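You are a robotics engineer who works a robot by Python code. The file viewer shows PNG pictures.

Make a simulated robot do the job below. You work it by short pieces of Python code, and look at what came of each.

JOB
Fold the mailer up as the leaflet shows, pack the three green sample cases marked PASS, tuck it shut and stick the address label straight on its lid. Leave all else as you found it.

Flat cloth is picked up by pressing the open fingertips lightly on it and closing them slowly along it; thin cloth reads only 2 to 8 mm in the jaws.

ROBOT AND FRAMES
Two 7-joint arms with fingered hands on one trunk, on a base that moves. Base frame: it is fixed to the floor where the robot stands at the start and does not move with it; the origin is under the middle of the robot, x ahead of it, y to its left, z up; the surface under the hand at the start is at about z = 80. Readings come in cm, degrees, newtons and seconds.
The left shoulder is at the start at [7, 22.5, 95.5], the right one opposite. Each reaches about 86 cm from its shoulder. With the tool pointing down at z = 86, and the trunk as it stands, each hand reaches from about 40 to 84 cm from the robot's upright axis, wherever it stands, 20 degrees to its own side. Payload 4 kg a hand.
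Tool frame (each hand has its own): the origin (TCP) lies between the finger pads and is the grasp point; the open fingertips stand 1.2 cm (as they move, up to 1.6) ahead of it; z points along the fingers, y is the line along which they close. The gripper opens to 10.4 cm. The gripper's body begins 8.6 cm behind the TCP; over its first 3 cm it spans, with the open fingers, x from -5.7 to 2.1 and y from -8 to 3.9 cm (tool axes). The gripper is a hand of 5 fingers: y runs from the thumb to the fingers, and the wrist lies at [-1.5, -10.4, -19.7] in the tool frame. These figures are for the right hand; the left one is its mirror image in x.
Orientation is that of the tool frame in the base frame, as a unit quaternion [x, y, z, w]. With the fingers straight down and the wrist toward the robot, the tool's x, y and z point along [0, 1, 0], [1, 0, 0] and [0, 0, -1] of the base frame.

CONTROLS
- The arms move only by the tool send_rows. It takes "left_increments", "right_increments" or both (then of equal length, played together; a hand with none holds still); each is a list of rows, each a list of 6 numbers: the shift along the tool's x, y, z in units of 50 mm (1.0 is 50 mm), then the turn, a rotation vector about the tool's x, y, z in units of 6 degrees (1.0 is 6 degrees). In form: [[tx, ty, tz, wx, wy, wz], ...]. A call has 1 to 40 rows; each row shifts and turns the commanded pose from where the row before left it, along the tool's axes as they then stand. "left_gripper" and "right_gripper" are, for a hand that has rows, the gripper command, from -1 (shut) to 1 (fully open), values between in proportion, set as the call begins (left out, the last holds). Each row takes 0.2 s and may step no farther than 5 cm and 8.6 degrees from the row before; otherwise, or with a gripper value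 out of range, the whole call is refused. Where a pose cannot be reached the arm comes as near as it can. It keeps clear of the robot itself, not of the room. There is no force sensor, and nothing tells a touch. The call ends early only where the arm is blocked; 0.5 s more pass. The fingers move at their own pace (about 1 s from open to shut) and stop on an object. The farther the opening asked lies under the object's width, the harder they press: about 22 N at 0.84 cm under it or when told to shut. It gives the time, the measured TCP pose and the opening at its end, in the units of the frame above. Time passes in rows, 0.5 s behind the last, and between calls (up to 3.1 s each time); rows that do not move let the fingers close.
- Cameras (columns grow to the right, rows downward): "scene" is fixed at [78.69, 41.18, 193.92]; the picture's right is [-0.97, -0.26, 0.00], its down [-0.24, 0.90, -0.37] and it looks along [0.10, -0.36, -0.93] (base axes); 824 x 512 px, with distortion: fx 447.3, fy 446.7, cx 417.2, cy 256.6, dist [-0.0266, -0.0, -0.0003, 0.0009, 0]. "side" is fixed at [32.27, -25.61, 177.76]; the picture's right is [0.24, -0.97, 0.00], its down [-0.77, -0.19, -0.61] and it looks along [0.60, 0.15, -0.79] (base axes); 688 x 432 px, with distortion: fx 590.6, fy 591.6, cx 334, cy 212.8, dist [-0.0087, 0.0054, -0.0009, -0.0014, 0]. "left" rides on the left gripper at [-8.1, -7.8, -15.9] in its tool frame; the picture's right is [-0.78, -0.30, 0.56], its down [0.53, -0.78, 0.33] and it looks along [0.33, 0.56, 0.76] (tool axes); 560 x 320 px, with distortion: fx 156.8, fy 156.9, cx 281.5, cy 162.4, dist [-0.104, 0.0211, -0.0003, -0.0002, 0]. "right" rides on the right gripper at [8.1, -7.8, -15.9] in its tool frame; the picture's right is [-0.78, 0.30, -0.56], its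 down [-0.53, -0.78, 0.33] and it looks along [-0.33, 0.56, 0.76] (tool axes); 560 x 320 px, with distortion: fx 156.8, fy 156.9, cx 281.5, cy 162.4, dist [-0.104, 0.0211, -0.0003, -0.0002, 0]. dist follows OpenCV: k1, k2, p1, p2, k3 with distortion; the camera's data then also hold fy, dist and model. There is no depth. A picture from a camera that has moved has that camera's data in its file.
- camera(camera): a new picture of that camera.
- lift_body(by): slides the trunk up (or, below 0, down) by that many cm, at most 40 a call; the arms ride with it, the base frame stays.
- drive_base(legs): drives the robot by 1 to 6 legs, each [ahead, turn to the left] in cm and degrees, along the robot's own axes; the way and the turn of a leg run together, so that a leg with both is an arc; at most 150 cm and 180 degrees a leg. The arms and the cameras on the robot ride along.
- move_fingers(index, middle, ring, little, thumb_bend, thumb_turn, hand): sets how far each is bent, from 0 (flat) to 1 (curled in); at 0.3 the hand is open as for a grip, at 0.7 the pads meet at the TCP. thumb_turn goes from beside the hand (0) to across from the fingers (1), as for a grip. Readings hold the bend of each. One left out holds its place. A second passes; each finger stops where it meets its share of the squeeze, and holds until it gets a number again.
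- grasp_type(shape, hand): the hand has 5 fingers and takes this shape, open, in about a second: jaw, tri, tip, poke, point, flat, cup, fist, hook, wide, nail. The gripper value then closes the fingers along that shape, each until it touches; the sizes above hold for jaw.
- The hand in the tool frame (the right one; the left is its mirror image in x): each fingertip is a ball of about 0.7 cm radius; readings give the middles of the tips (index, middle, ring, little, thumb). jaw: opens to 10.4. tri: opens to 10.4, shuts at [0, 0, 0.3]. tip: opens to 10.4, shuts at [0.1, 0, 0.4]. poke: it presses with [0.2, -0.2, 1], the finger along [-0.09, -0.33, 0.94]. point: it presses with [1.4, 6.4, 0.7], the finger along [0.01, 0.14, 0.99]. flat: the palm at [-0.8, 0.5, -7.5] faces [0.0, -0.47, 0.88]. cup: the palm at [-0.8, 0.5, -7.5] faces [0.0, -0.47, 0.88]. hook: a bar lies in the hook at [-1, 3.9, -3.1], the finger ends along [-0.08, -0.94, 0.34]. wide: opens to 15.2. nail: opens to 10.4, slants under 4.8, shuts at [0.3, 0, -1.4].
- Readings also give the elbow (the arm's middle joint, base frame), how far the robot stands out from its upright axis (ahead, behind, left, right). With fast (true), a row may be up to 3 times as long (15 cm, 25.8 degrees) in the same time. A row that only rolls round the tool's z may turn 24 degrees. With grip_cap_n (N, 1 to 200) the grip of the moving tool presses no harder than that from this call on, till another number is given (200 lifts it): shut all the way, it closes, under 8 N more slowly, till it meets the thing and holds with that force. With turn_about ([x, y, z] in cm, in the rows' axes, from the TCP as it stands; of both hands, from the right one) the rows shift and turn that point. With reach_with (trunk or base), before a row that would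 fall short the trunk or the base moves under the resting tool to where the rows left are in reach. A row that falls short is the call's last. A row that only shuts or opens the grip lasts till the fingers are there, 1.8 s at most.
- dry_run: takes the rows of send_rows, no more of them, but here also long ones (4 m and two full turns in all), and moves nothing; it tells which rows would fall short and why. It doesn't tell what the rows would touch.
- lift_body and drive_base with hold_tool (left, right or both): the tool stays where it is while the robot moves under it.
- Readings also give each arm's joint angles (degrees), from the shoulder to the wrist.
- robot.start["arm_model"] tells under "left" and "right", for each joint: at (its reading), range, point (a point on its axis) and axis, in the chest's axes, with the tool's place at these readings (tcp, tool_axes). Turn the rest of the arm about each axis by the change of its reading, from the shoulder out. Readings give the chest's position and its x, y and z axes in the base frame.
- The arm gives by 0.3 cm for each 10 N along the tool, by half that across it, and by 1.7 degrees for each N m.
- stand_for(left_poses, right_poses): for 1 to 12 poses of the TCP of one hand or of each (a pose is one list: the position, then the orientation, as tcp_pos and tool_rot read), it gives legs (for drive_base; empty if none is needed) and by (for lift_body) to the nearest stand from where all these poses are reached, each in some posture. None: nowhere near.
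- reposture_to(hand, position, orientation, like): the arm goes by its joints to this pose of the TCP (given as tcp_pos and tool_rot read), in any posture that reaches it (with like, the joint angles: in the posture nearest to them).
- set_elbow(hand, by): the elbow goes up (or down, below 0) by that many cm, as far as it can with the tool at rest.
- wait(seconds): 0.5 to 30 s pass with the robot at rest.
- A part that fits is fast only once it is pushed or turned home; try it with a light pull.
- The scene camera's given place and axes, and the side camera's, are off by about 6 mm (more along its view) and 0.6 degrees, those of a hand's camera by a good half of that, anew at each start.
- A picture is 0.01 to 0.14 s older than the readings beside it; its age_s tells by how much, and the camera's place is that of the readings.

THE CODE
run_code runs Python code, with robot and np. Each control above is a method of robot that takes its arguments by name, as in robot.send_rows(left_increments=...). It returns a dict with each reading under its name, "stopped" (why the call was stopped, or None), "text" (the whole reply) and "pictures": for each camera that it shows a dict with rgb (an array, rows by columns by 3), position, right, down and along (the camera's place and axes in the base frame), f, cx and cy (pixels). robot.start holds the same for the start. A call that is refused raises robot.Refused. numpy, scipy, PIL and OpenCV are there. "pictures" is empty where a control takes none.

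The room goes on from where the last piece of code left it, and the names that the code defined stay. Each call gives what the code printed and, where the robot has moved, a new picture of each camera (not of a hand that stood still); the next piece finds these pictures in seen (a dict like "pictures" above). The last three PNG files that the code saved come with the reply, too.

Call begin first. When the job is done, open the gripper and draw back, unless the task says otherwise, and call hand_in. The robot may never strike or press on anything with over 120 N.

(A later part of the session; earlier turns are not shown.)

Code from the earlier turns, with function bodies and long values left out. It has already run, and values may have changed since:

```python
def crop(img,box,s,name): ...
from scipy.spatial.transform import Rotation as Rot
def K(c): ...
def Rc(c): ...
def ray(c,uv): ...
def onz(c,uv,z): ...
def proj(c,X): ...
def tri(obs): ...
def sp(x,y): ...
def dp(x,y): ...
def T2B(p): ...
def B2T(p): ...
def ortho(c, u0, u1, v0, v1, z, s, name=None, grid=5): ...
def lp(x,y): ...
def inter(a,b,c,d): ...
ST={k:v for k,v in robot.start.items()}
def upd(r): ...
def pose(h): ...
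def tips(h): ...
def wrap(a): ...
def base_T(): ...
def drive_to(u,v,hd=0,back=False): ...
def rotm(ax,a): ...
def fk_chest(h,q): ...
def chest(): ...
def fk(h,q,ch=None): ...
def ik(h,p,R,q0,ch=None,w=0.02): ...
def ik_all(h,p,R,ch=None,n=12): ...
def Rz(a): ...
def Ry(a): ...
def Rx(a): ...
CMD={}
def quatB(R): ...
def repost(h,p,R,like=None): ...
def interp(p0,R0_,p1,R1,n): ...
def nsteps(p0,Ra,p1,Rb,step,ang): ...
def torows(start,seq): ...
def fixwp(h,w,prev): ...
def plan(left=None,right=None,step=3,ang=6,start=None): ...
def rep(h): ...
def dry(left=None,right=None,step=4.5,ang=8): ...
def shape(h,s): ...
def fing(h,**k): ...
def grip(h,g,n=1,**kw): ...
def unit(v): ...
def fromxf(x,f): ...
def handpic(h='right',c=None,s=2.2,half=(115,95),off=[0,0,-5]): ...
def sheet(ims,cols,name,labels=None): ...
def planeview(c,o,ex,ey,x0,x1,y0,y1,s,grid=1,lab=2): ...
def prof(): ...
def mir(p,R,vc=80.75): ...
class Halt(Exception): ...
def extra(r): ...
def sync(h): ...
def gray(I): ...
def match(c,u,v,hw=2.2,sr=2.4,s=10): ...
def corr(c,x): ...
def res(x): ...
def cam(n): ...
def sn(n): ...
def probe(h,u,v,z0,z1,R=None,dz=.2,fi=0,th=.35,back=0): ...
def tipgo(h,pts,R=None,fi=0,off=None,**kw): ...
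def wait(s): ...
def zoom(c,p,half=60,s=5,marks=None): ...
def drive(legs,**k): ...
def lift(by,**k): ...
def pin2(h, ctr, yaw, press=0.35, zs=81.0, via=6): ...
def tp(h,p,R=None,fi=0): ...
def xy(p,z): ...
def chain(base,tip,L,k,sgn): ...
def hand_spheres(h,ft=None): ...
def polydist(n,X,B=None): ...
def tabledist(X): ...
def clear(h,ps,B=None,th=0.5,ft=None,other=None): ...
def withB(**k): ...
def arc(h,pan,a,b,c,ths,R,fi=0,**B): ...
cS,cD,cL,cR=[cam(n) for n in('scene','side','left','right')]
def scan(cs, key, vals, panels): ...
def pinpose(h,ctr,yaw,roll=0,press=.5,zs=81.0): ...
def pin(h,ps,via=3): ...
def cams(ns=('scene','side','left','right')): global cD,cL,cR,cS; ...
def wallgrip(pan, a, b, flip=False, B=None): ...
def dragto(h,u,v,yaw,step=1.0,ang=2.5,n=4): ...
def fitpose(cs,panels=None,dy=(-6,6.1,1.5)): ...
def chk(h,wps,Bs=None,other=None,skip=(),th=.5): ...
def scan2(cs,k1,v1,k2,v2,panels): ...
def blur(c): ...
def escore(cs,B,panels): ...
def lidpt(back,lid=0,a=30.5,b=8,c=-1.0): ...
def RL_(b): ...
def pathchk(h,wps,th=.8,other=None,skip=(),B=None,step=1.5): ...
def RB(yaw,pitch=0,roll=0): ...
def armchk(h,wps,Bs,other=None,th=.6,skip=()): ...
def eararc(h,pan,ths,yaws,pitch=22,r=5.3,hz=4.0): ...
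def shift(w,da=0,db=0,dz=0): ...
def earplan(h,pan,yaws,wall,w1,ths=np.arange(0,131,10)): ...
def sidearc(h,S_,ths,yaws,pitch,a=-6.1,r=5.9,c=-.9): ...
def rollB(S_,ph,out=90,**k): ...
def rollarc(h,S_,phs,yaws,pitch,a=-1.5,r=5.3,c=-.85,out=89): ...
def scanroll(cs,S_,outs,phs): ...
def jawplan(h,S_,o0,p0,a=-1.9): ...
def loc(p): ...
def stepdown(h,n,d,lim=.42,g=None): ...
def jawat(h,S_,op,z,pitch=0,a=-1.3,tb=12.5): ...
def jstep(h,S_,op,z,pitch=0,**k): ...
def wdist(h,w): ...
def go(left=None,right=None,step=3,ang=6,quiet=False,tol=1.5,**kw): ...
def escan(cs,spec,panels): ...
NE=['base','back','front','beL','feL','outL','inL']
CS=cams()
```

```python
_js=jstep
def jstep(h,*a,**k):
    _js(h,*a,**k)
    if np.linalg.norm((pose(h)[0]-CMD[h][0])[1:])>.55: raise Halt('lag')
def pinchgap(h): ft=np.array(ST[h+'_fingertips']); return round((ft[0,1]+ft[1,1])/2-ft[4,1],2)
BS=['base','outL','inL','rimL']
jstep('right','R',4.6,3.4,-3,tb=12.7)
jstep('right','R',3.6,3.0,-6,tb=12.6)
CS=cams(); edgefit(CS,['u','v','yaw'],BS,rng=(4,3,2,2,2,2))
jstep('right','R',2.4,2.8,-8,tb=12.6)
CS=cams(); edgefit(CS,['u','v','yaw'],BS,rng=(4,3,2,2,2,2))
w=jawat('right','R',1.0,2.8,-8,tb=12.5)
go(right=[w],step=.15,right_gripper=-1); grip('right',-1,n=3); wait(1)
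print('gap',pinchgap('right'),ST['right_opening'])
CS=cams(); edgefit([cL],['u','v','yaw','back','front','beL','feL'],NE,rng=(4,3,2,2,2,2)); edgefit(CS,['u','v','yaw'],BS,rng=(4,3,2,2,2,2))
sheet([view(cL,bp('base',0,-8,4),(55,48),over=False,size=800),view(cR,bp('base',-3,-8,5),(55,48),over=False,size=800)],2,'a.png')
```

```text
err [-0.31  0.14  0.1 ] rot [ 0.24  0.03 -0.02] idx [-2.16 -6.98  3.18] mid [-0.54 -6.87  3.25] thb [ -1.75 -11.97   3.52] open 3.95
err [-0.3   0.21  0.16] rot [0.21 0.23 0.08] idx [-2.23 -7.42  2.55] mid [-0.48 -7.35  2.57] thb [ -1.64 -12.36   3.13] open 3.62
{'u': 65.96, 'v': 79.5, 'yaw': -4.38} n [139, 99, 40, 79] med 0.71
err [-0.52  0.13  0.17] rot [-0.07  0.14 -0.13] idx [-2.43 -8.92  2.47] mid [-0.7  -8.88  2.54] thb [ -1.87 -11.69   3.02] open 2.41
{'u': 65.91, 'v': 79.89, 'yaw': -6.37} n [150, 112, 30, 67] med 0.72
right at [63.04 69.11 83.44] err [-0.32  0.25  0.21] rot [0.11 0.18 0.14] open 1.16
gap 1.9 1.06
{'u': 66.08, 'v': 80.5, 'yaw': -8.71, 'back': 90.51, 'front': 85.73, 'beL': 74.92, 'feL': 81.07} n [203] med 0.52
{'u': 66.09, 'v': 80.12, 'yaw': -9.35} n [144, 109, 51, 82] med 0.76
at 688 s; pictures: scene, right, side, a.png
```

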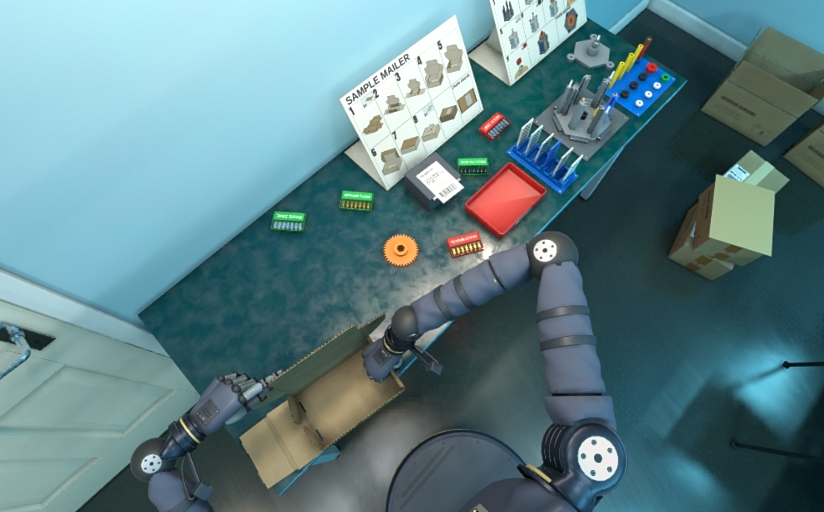

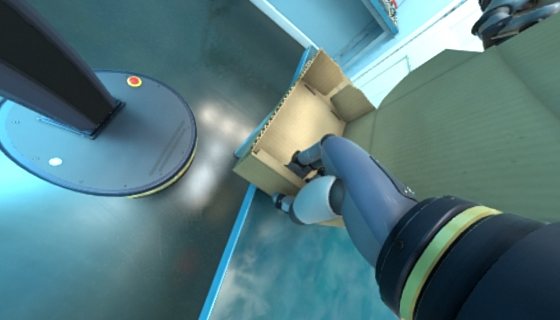

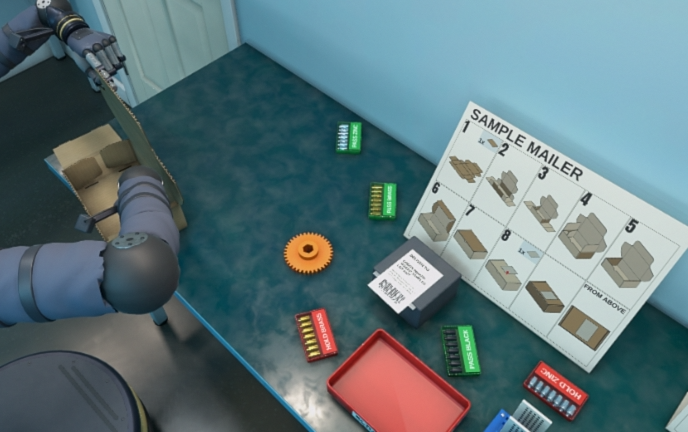

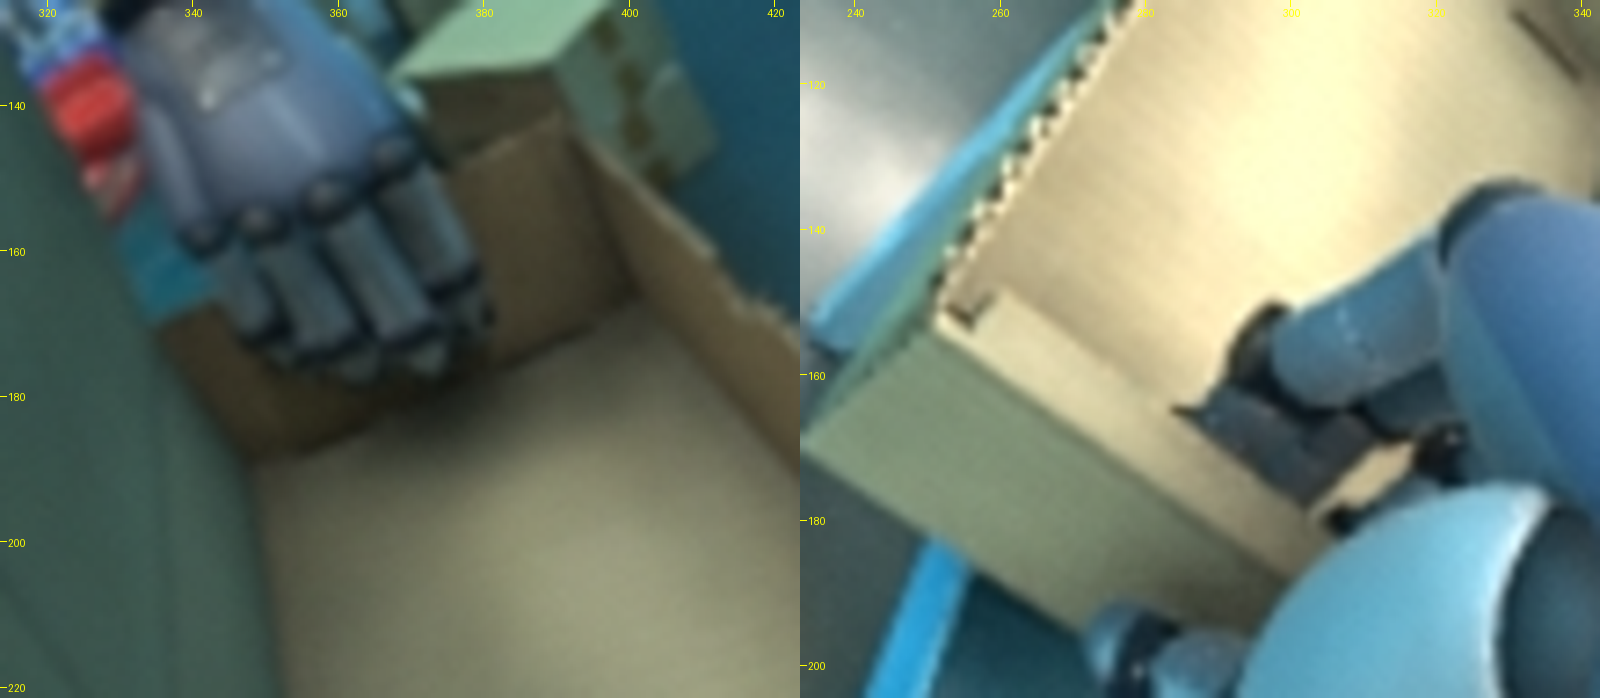

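```python
stepdown('right',3,(0,0,-.35),lim=.6)
print('gap',pinchgap('right'))
CS=cams(); im=[view(cL,bp('base',0,-10,3),(45,40),over=False,size=600)]
for op in(1.4,2.2,3.6):
    grip('right',op/5.2-1,n=3); print(op,ST['right_opening'])
CS=cams(); im+=[view(cL,bp('base',0,-10,3),(45,40),over=False,size=600),view(cR,bp('base',-3,-8,5),(55,48),over=False,size=600)]
sheet(im,3,'a.png')
```

```text
0 err [-0.35  0.2   0.36] rot [ 0.16 -0.05  0.16] idx [ -1.87 -10.33   2.48] thb [ -1.24 -12.15   2.96] open 1.09
1 err [-0.31  0.26  0.71] rot [ 0.18 -0.16  0.16] idx [ -1.86 -10.32   2.49] thb [ -1.13 -12.26   2.8 ] open 1.1
gap 2.01
1.4 1.49
2.2 2.1
3.6 3.79
at 692 s; pictures: scene, right, side, a.png
```

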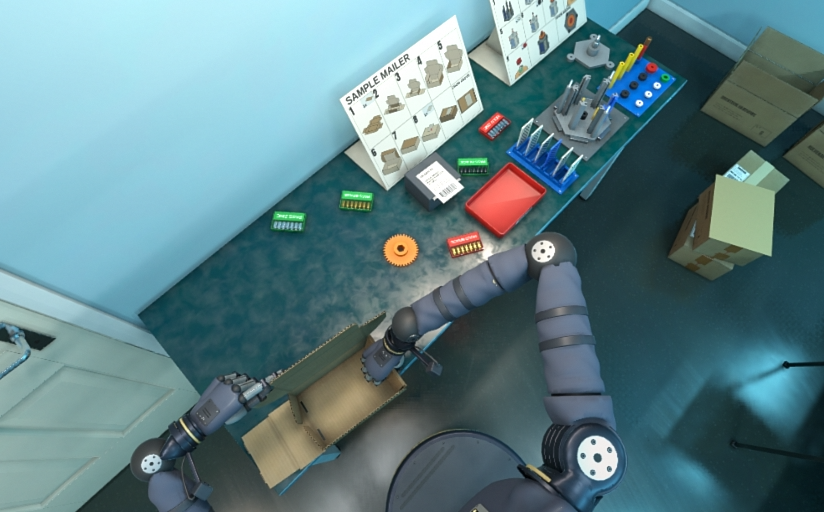

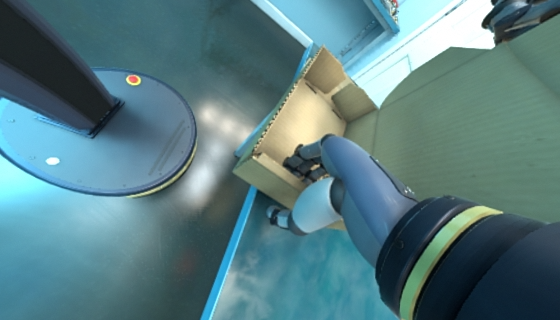

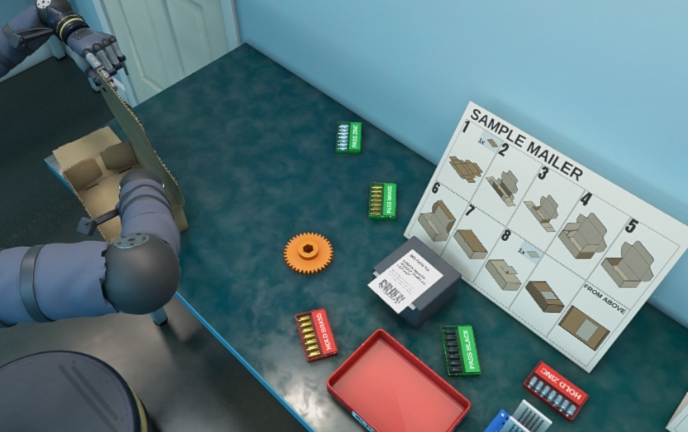

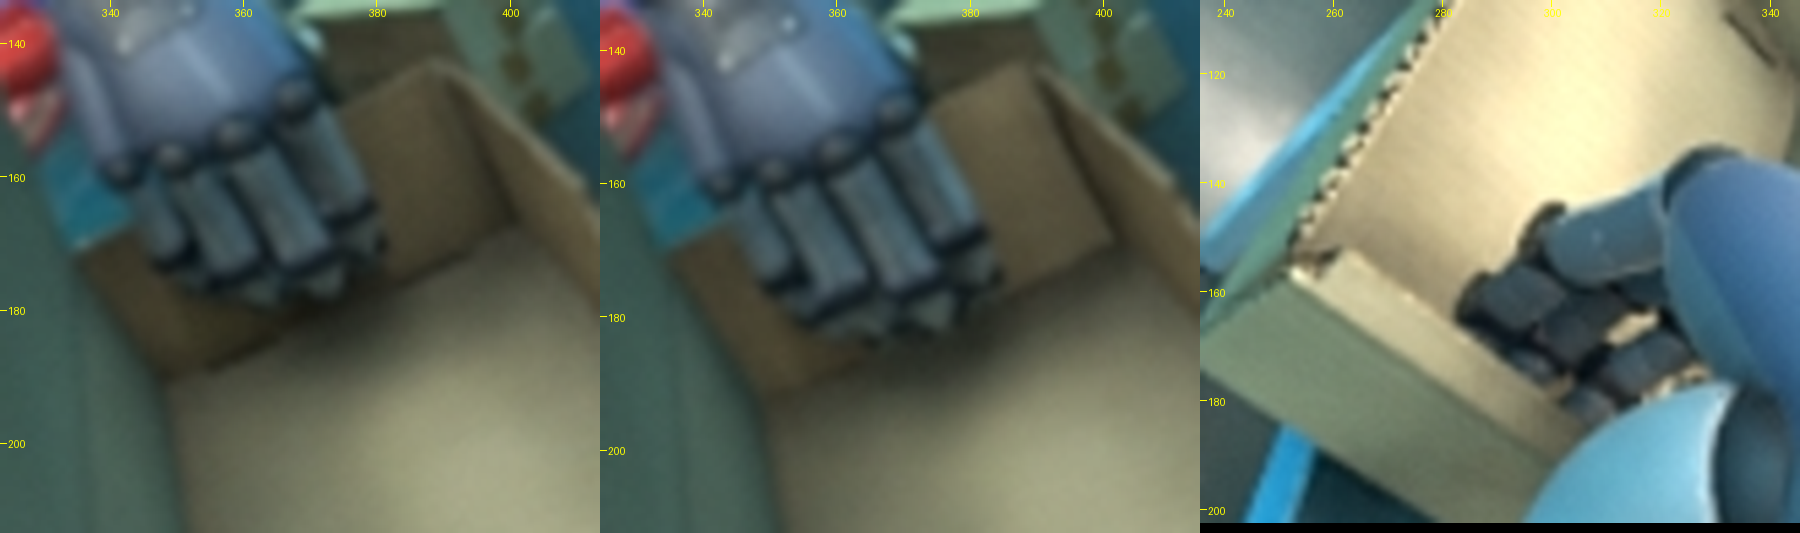

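```python
CS=cams(); edgefit([cL],['u','v','yaw','back','front','beL','feL'],NE,rng=(4,3,2,2,2,2)); edgefit(CS,['u','v','yaw'],BS,rng=(4,3,2,2,2,2))
Rk=CMD['right'][1]
go(right=[shift(CMD['right'],0.9,0,-.2)],step=.3)
go(left=[shift(CMD['left'],0.5,0,0)],step=.3)
grip('right',-1,n=5); wait(1)
t=tips('right'); print('gap',pinchgap('right'),ST['right_opening'],loc(t[0]),loc(t[4]))
CS=cams(); edgefit([cL],['u','v','yaw','back','front','beL','feL'],NE,rng=(4,3,2,2,2,2))
go(left=[shift(CMD['left'],3,0,0),shift(CMD['left'],3,8,0)],step=1)
CS=cams(); edgefit([cL],['u','v','yaw','back','front','beL','feL'],NE,rng=(4,3,2,2,2,2)); edgefit(CS,['u','v','yaw'],BS,rng=(4,3,2,2,2,2))
escan(CS,{'lid':np.arange(-6,10,1.)},['lid','tuck','dustR','dustL'])
BX.update(outR=90,rimR=75,inR=105)
sheet([view(cL,bp('base',0,0,4),(75,65),size=800),view(cR,bp('base',-5,-11,7),(30,26),over=False,size=800)],2,'a.png')
```

```text
{'u': 66.22, 'v': 80.08, 'yaw': -7.68, 'back': 89.99, 'front': 86.53, 'beL': 73.86, 'feL': 82.47} n [180] med 0.41
{'u': 65.96, 'v': 79.73, 'yaw': -8.73} n [122, 108, 52, 70] med 0.73
right at [63.82 68.96 82.45] err [-0.43  0.24  0.12] rot [0.09 0.28 0.03] open 3.81
left at [76.28 90.63 99.99] err [-0.31  0.07  0.05] rot [-0.07 -0.12 -0.23] open 9.61
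gap 1.89 1.77 [-1.02 -9.48  1.61] [ -0.54 -11.33   2.18]
{'u': 66.68, 'v': 80.8, 'yaw': -10.25, 'back': 91.51, 'front': 85.15, 'beL': 74.95, 'feL': 81.76} n [201] med 0.45
left at [ 80.87  98.01 100.11] err [-0.1   0.11  0.17] rot [-0.17 -0.15 -0.22] open 9.61
{'u': 66.59, 'v': 80.69, 'yaw': -9.61, 'back': 90.21, 'front': 86.89, 'beL': 73.45, 'feL': 80.75} n [216] med 0.28
{'u': 66.6, 'v': 80.35, 'yaw': -9.57} n [139, 123, 80, 92] med 0.75
{'lid': 3.0} peak/med 1.34
at 701 s; pictures: scene, right, left, side, a.png
```

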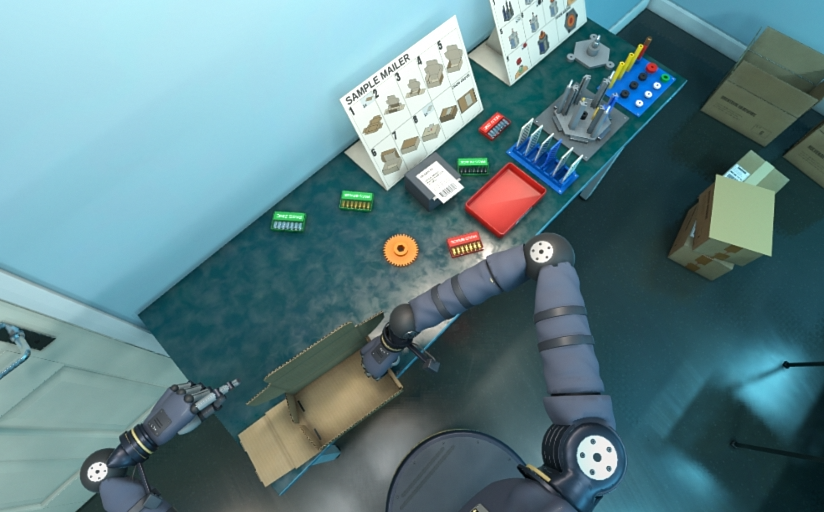

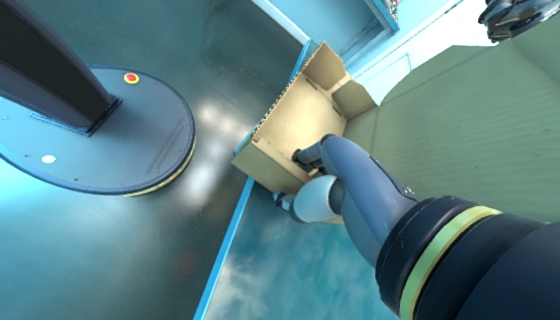

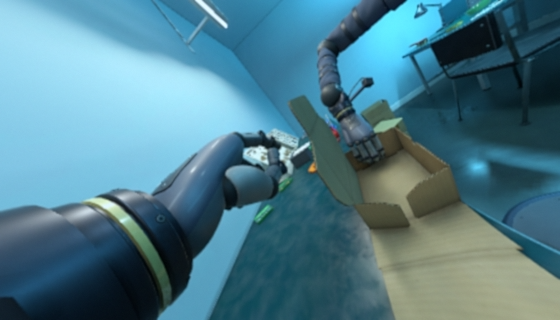

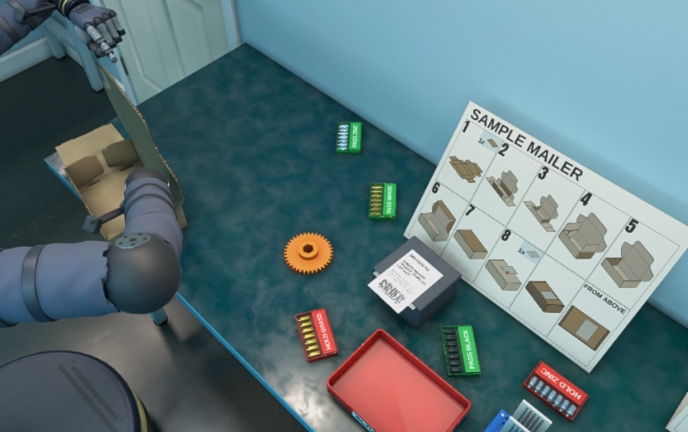

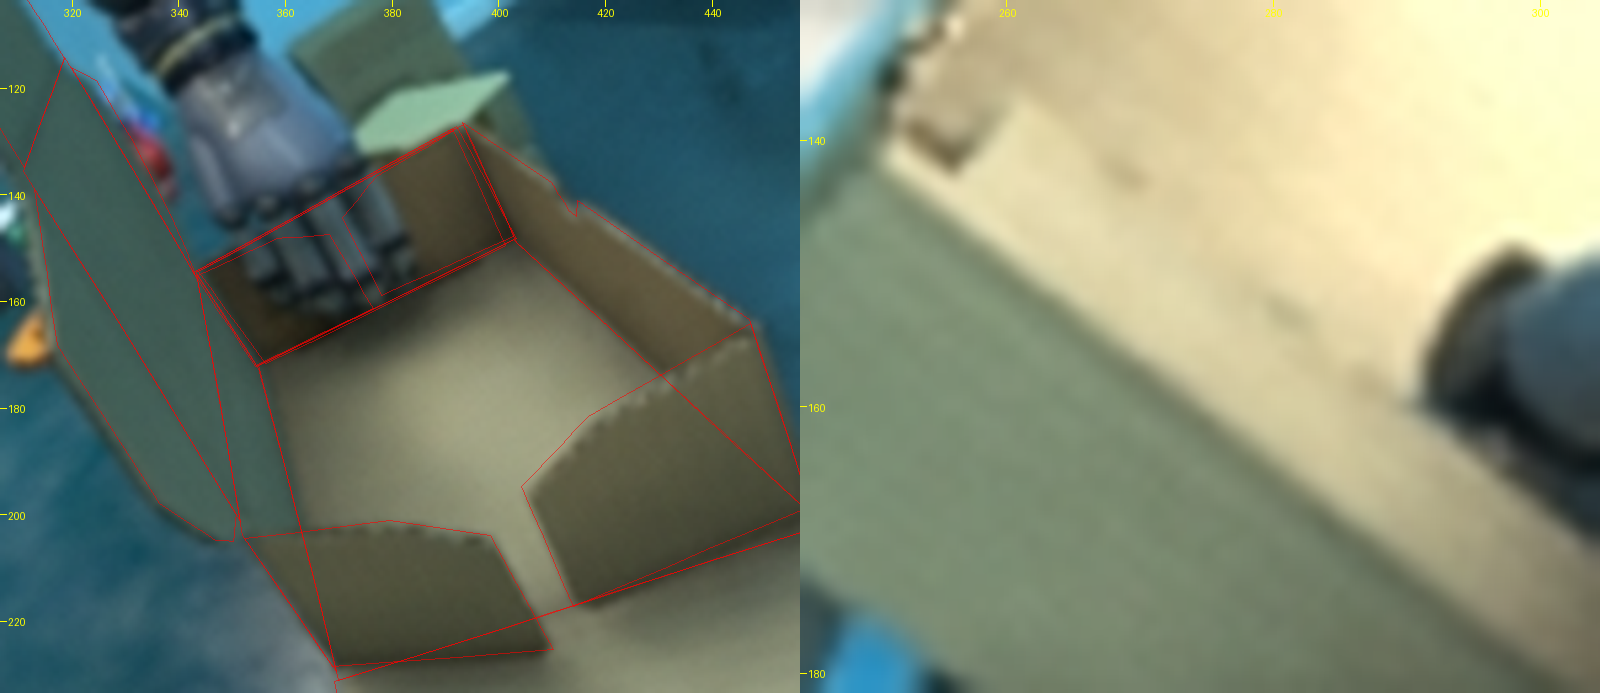

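```python
import inspect
CS=cams()
print(BX)
for h in ('left','right'):
    print(h, pose(h) if True else '', tips(h))
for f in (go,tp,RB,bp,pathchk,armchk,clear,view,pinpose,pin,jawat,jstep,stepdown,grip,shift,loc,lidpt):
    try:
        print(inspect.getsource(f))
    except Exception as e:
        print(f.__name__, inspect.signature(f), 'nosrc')
```

```text
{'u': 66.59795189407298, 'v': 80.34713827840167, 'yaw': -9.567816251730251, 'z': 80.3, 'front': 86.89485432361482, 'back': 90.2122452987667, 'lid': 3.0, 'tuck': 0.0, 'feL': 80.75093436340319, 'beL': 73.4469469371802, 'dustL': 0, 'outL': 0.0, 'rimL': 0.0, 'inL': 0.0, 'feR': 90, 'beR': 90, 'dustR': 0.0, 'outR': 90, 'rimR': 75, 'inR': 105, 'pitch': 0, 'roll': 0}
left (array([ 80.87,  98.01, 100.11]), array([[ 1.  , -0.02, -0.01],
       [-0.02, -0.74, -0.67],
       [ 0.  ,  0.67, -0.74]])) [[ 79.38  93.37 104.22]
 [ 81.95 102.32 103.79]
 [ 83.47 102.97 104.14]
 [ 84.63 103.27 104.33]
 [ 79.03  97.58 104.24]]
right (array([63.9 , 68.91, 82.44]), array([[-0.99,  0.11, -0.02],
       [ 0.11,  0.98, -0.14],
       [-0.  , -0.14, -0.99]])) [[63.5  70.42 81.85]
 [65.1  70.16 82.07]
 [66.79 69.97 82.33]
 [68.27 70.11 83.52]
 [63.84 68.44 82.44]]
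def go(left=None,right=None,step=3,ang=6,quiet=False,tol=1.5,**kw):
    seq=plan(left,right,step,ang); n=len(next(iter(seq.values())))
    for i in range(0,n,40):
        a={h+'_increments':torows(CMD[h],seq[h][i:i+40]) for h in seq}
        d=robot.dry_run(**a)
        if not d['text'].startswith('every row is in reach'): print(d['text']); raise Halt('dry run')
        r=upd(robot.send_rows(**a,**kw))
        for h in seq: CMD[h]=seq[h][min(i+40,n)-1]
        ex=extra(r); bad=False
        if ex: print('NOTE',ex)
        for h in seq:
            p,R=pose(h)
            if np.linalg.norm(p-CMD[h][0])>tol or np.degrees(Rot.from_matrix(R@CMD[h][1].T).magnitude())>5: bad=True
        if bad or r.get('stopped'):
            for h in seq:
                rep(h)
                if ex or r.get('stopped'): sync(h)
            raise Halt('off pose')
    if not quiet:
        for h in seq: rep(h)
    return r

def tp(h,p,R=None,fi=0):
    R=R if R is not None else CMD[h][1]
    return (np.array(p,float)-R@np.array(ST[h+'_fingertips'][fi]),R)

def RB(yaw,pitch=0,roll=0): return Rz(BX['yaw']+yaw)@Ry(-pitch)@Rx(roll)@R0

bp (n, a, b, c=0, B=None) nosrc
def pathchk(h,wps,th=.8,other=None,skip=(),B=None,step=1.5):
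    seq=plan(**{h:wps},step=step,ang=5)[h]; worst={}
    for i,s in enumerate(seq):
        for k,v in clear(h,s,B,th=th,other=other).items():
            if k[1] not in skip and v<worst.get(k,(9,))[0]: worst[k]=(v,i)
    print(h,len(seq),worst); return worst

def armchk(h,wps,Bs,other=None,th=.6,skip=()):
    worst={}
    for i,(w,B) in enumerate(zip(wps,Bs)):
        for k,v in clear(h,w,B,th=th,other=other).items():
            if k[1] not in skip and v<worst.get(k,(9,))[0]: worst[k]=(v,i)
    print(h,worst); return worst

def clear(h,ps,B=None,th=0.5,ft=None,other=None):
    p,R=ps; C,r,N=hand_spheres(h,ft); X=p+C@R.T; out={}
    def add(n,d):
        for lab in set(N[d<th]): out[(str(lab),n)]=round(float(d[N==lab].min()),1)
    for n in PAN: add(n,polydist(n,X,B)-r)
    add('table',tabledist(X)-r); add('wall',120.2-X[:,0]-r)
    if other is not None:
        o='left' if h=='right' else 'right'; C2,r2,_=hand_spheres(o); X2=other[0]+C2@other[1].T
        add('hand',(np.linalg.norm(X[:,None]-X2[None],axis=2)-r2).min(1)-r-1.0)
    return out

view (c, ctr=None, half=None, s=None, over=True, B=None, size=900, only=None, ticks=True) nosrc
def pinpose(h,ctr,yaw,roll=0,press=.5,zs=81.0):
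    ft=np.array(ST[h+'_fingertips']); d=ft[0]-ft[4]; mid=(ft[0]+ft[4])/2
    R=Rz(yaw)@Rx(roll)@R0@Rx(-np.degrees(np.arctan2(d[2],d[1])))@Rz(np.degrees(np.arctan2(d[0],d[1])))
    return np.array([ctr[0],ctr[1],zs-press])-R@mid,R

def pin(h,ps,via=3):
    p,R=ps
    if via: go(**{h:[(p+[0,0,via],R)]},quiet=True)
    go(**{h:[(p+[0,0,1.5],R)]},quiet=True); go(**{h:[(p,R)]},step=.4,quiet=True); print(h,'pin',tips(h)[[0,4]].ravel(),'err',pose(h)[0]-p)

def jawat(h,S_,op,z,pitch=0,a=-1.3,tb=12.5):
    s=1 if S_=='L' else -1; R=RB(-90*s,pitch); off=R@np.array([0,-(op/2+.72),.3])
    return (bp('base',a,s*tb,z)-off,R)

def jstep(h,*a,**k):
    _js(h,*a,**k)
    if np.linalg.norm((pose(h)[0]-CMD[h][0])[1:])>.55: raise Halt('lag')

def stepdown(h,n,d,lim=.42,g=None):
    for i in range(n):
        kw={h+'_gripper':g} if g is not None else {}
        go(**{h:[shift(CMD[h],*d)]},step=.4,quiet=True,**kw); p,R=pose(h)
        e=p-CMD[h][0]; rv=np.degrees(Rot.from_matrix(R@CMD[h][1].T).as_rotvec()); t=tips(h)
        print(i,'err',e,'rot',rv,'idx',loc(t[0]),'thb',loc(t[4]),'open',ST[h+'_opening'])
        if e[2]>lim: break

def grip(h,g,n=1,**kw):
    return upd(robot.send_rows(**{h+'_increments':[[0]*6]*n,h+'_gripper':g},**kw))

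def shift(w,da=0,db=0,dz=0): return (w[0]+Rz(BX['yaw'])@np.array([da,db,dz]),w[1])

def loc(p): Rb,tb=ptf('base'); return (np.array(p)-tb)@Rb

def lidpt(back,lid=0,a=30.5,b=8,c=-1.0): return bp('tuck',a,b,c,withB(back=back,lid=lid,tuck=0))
at 701 s; pictures: none, as the robot has not moved
```

```python
from PIL import Image
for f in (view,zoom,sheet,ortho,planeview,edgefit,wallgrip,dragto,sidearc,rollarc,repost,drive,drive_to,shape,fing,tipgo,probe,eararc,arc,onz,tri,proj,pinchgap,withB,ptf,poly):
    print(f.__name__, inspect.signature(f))
ims=[view(cS,over=False),view(cD,over=False),view(cS),view(cD)]
sheet(ims,2,'a.png')
sheet([cL['rgb'] if isinstance(cL,dict) else cL, cR['rgb']],1,'b.png')
```

```text
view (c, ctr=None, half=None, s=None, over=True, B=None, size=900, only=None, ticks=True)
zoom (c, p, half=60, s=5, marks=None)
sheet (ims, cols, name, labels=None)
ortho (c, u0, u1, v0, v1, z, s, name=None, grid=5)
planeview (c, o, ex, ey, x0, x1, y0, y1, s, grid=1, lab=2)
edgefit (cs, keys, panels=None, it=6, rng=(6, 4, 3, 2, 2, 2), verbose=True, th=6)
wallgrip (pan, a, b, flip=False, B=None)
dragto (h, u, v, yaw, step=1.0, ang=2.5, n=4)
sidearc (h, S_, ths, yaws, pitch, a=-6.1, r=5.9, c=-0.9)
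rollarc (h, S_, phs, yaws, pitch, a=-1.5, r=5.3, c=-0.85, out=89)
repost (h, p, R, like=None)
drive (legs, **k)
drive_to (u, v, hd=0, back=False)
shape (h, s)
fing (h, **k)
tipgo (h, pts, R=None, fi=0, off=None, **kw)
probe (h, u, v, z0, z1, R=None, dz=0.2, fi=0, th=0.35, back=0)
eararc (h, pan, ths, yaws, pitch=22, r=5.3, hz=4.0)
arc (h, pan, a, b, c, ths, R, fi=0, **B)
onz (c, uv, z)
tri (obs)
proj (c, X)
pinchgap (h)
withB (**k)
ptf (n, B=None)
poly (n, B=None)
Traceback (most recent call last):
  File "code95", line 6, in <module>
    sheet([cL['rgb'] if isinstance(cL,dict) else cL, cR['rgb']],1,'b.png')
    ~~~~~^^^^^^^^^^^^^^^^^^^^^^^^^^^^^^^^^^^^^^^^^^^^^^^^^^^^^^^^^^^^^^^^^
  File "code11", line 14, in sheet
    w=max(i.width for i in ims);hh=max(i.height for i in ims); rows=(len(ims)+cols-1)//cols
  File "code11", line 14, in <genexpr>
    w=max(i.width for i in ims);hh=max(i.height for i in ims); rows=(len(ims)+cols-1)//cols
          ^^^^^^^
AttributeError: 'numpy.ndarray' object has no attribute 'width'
at 701 s; pictures: a.png
```

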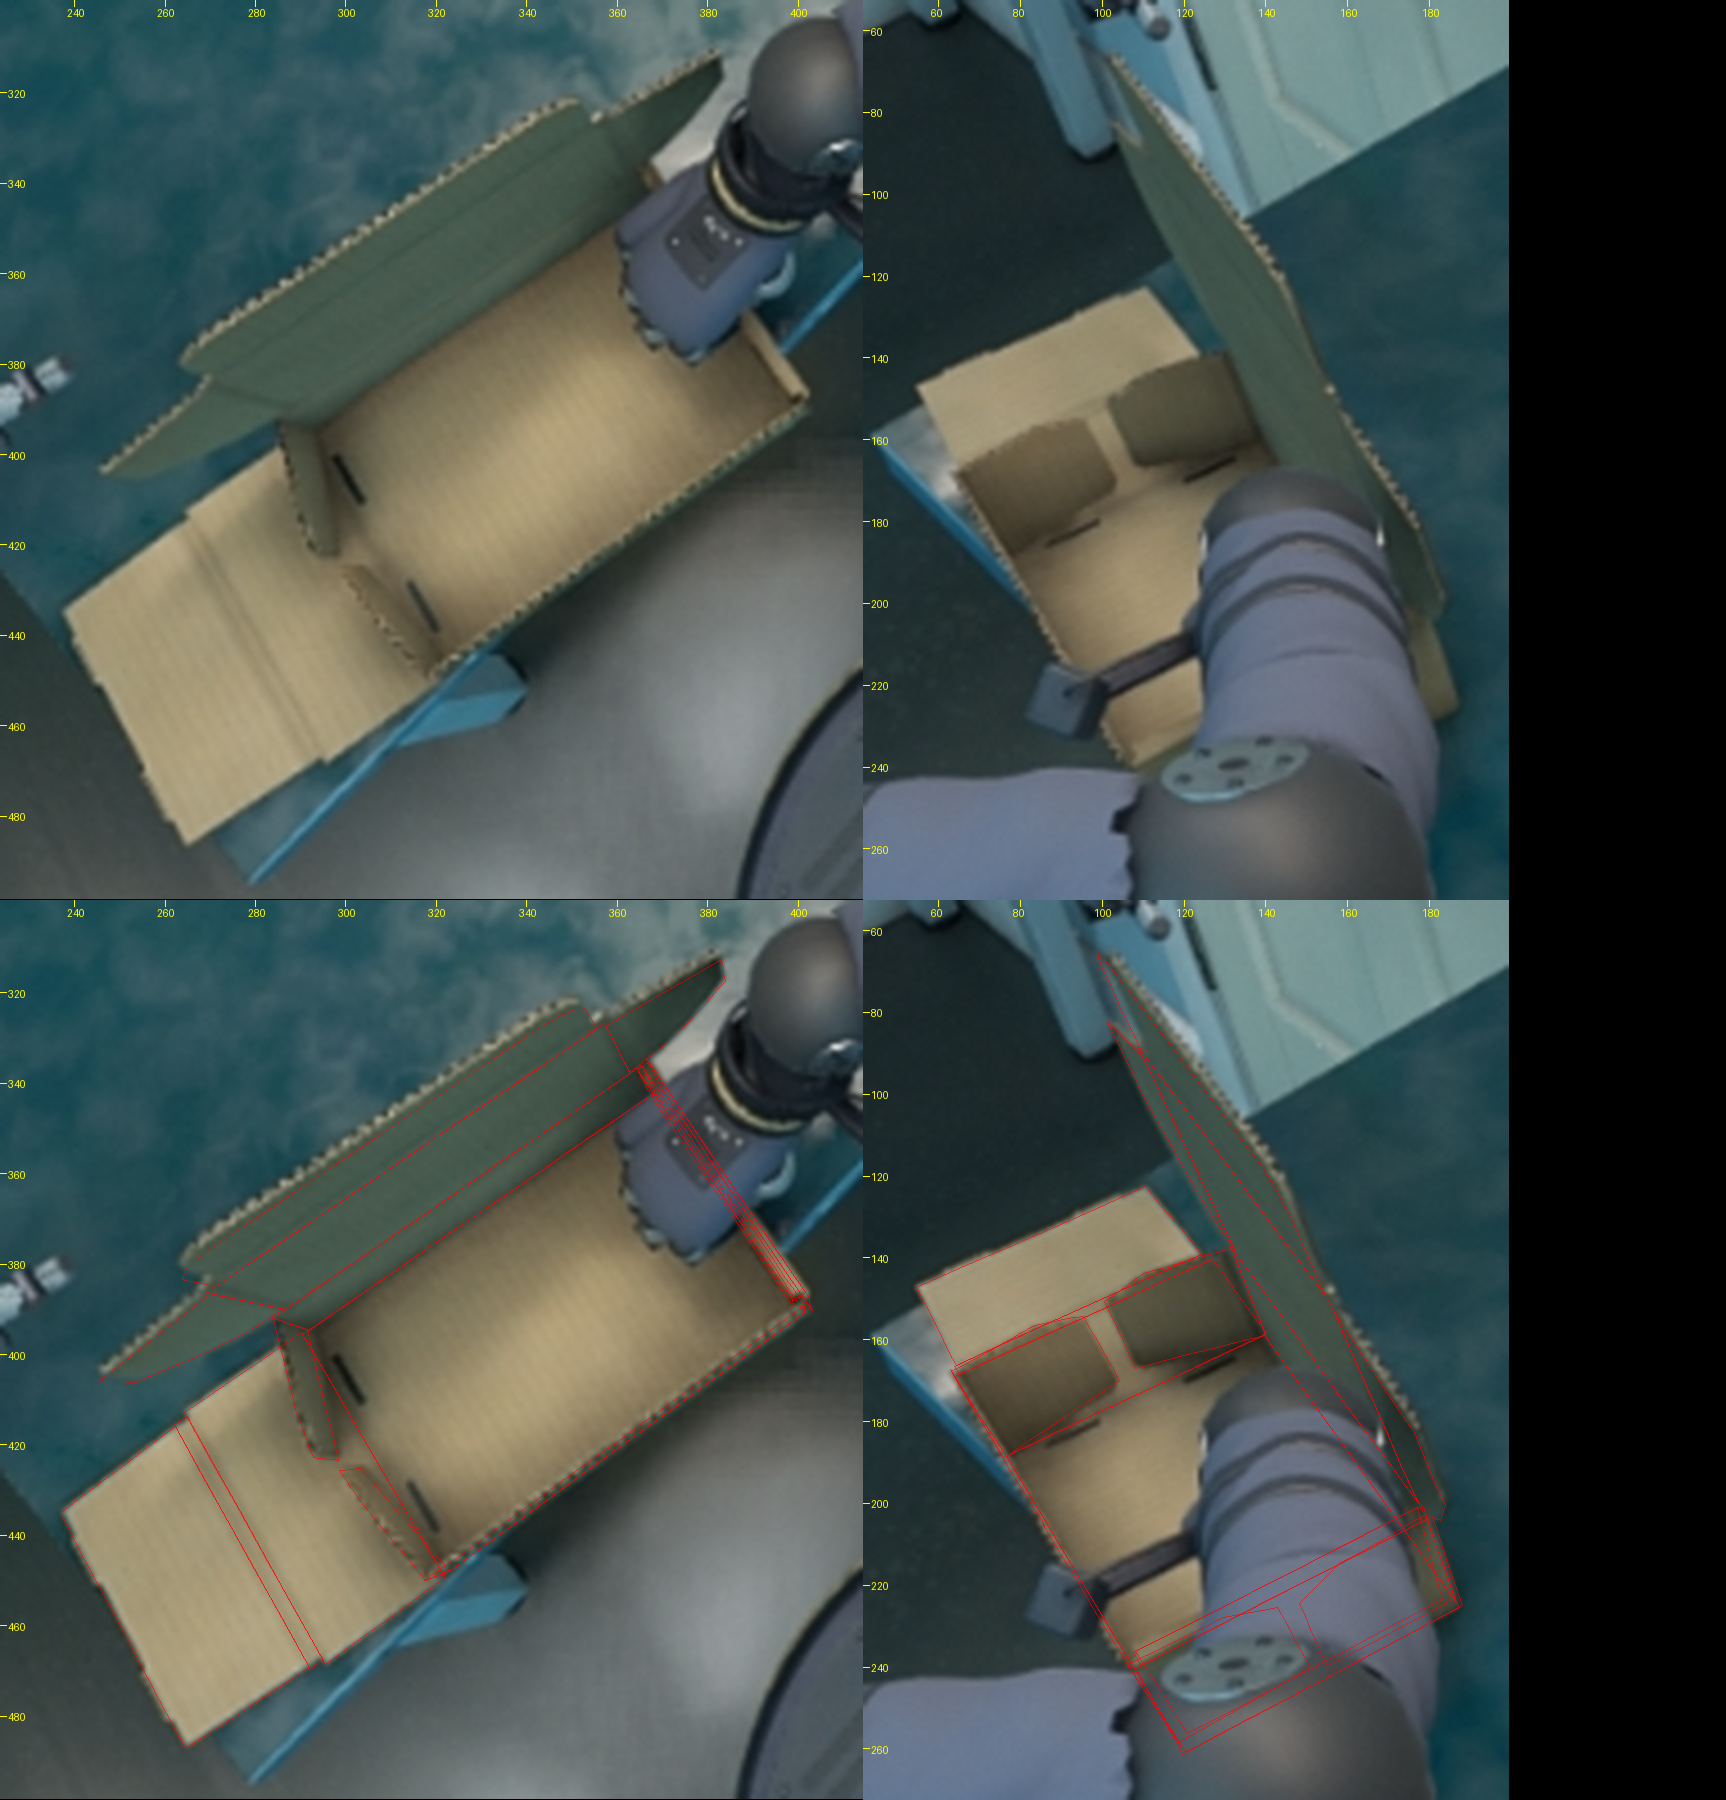

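```python
im=lambda c,s=3: Image.fromarray(c['rgb']).resize((c['rgb'].shape[1]*s,c['rgb'].shape[0]*s),Image.BICUBIC)
sheet([im(cL),im(cR)],1,'b.png')
im(cD,2).save('c.png')
for n in PAN: print(n, np.round(np.array([loc(p) for p in poly(n)]),2).tolist())
```

```text
base [[-7.4, 11.65, 0.0], [7.4, 11.65, 0.0], [7.4, -11.65, 0.0], [-7.4, -11.65, 0.0]]
front [[-7.4, 11.25, 0.0], [-7.8, 11.25, 7.39], [-7.8, 1.1, 7.39], [-7.74, 0.3, 6.34], [-7.74, -0.3, 6.34], [-7.8, -1.1, 7.39], [-7.8, -11.25, 7.39], [-7.4, -11.25, 0.0]]
back [[7.4, 11.25, 0.0], [7.37, 11.25, 7.2], [7.37, -11.25, 7.2], [7.4, -11.25, 0.0]]
lid [[7.37, 10.5, 7.2], [6.56, 10.5, 21.63], [6.56, -10.5, 21.63], [7.37, -10.5, 7.2]]
tuck [[6.56, 10.05, 21.63], [6.29, 10.05, 26.57], [6.21, 9.5, 27.87], [6.18, 8.2, 28.47], [6.18, -8.2, 28.47], [6.21, -9.5, 27.87], [6.29, -10.05, 26.57], [6.56, -10.05, 21.63]]
feL [[-7.42, 11.25, 0.4], [-0.47, 12.38, 0.78], [-0.76, 12.38, 5.97], [-3.19, 12.0, 7.09], [-7.79, 11.25, 7.24]]
beL [[7.4, 11.25, 0.3], [0.64, 13.26, 0.27], [0.62, 13.26, 5.47], [2.92, 12.57, 6.73], [7.37, 11.25, 7.05]]
dustL [[7.35, 10.5, 7.55], [7.32, 12.6, 8.2], [7.22, 14.4, 9.9], [7.01, 16.9, 13.59], [6.72, 16.9, 18.78], [6.6, 10.5, 20.98]]
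outL [[-7.55, 11.65, 0.0], [-7.55, 18.85, 0.0], [7.55, 18.85, 0.0], [7.55, 11.65, 0.0]]
rimL [[-7.3, 18.85, 0.0], [-7.3, 19.6, 0.0], [7.3, 19.6, 0.0], [7.3, 18.85, 0.0]]
inL [[-7.2, 19.6, 0.0], [-6.85, 26.7, 0.0], [6.85, 26.7, 0.0], [7.2, 19.6, 0.0]]
feR [[-7.42, -11.25, 0.4], [-0.38, -11.25, 0.78], [-0.66, -11.25, 5.97], [-3.13, -11.25, 7.09], [-7.79, -11.25, 7.24]]
beR [[7.4, -11.25, 0.3], [0.35, -11.25, 0.27], [0.33, -11.25, 5.47], [2.73, -11.25, 6.73], [7.37, -11.25, 7.05]]
dustR [[7.35, -10.5, 7.55], [7.32, -12.6, 8.2], [7.22, -14.4, 9.9], [7.01, -16.9, 13.59], [6.72, -16.9, 18.78], [6.6, -10.5, 20.98]]
outR [[-7.55, -11.65, 0.0], [-7.55, -11.65, 7.2], [7.55, -11.65, 7.2], [7.55, -11.65, 0.0]]
rimR [[-7.3, -11.65, 7.2], [-7.3, -10.93, 7.39], [7.3, -10.93, 7.39], [7.3, -11.65, 7.2]]
inR [[-7.2, -10.93, 7.39], [-6.85, -10.93, 0.29], [6.85, -10.93, 0.29], [7.2, -10.93, 7.39]]
at 701 s; pictures: b.png, c.png
```

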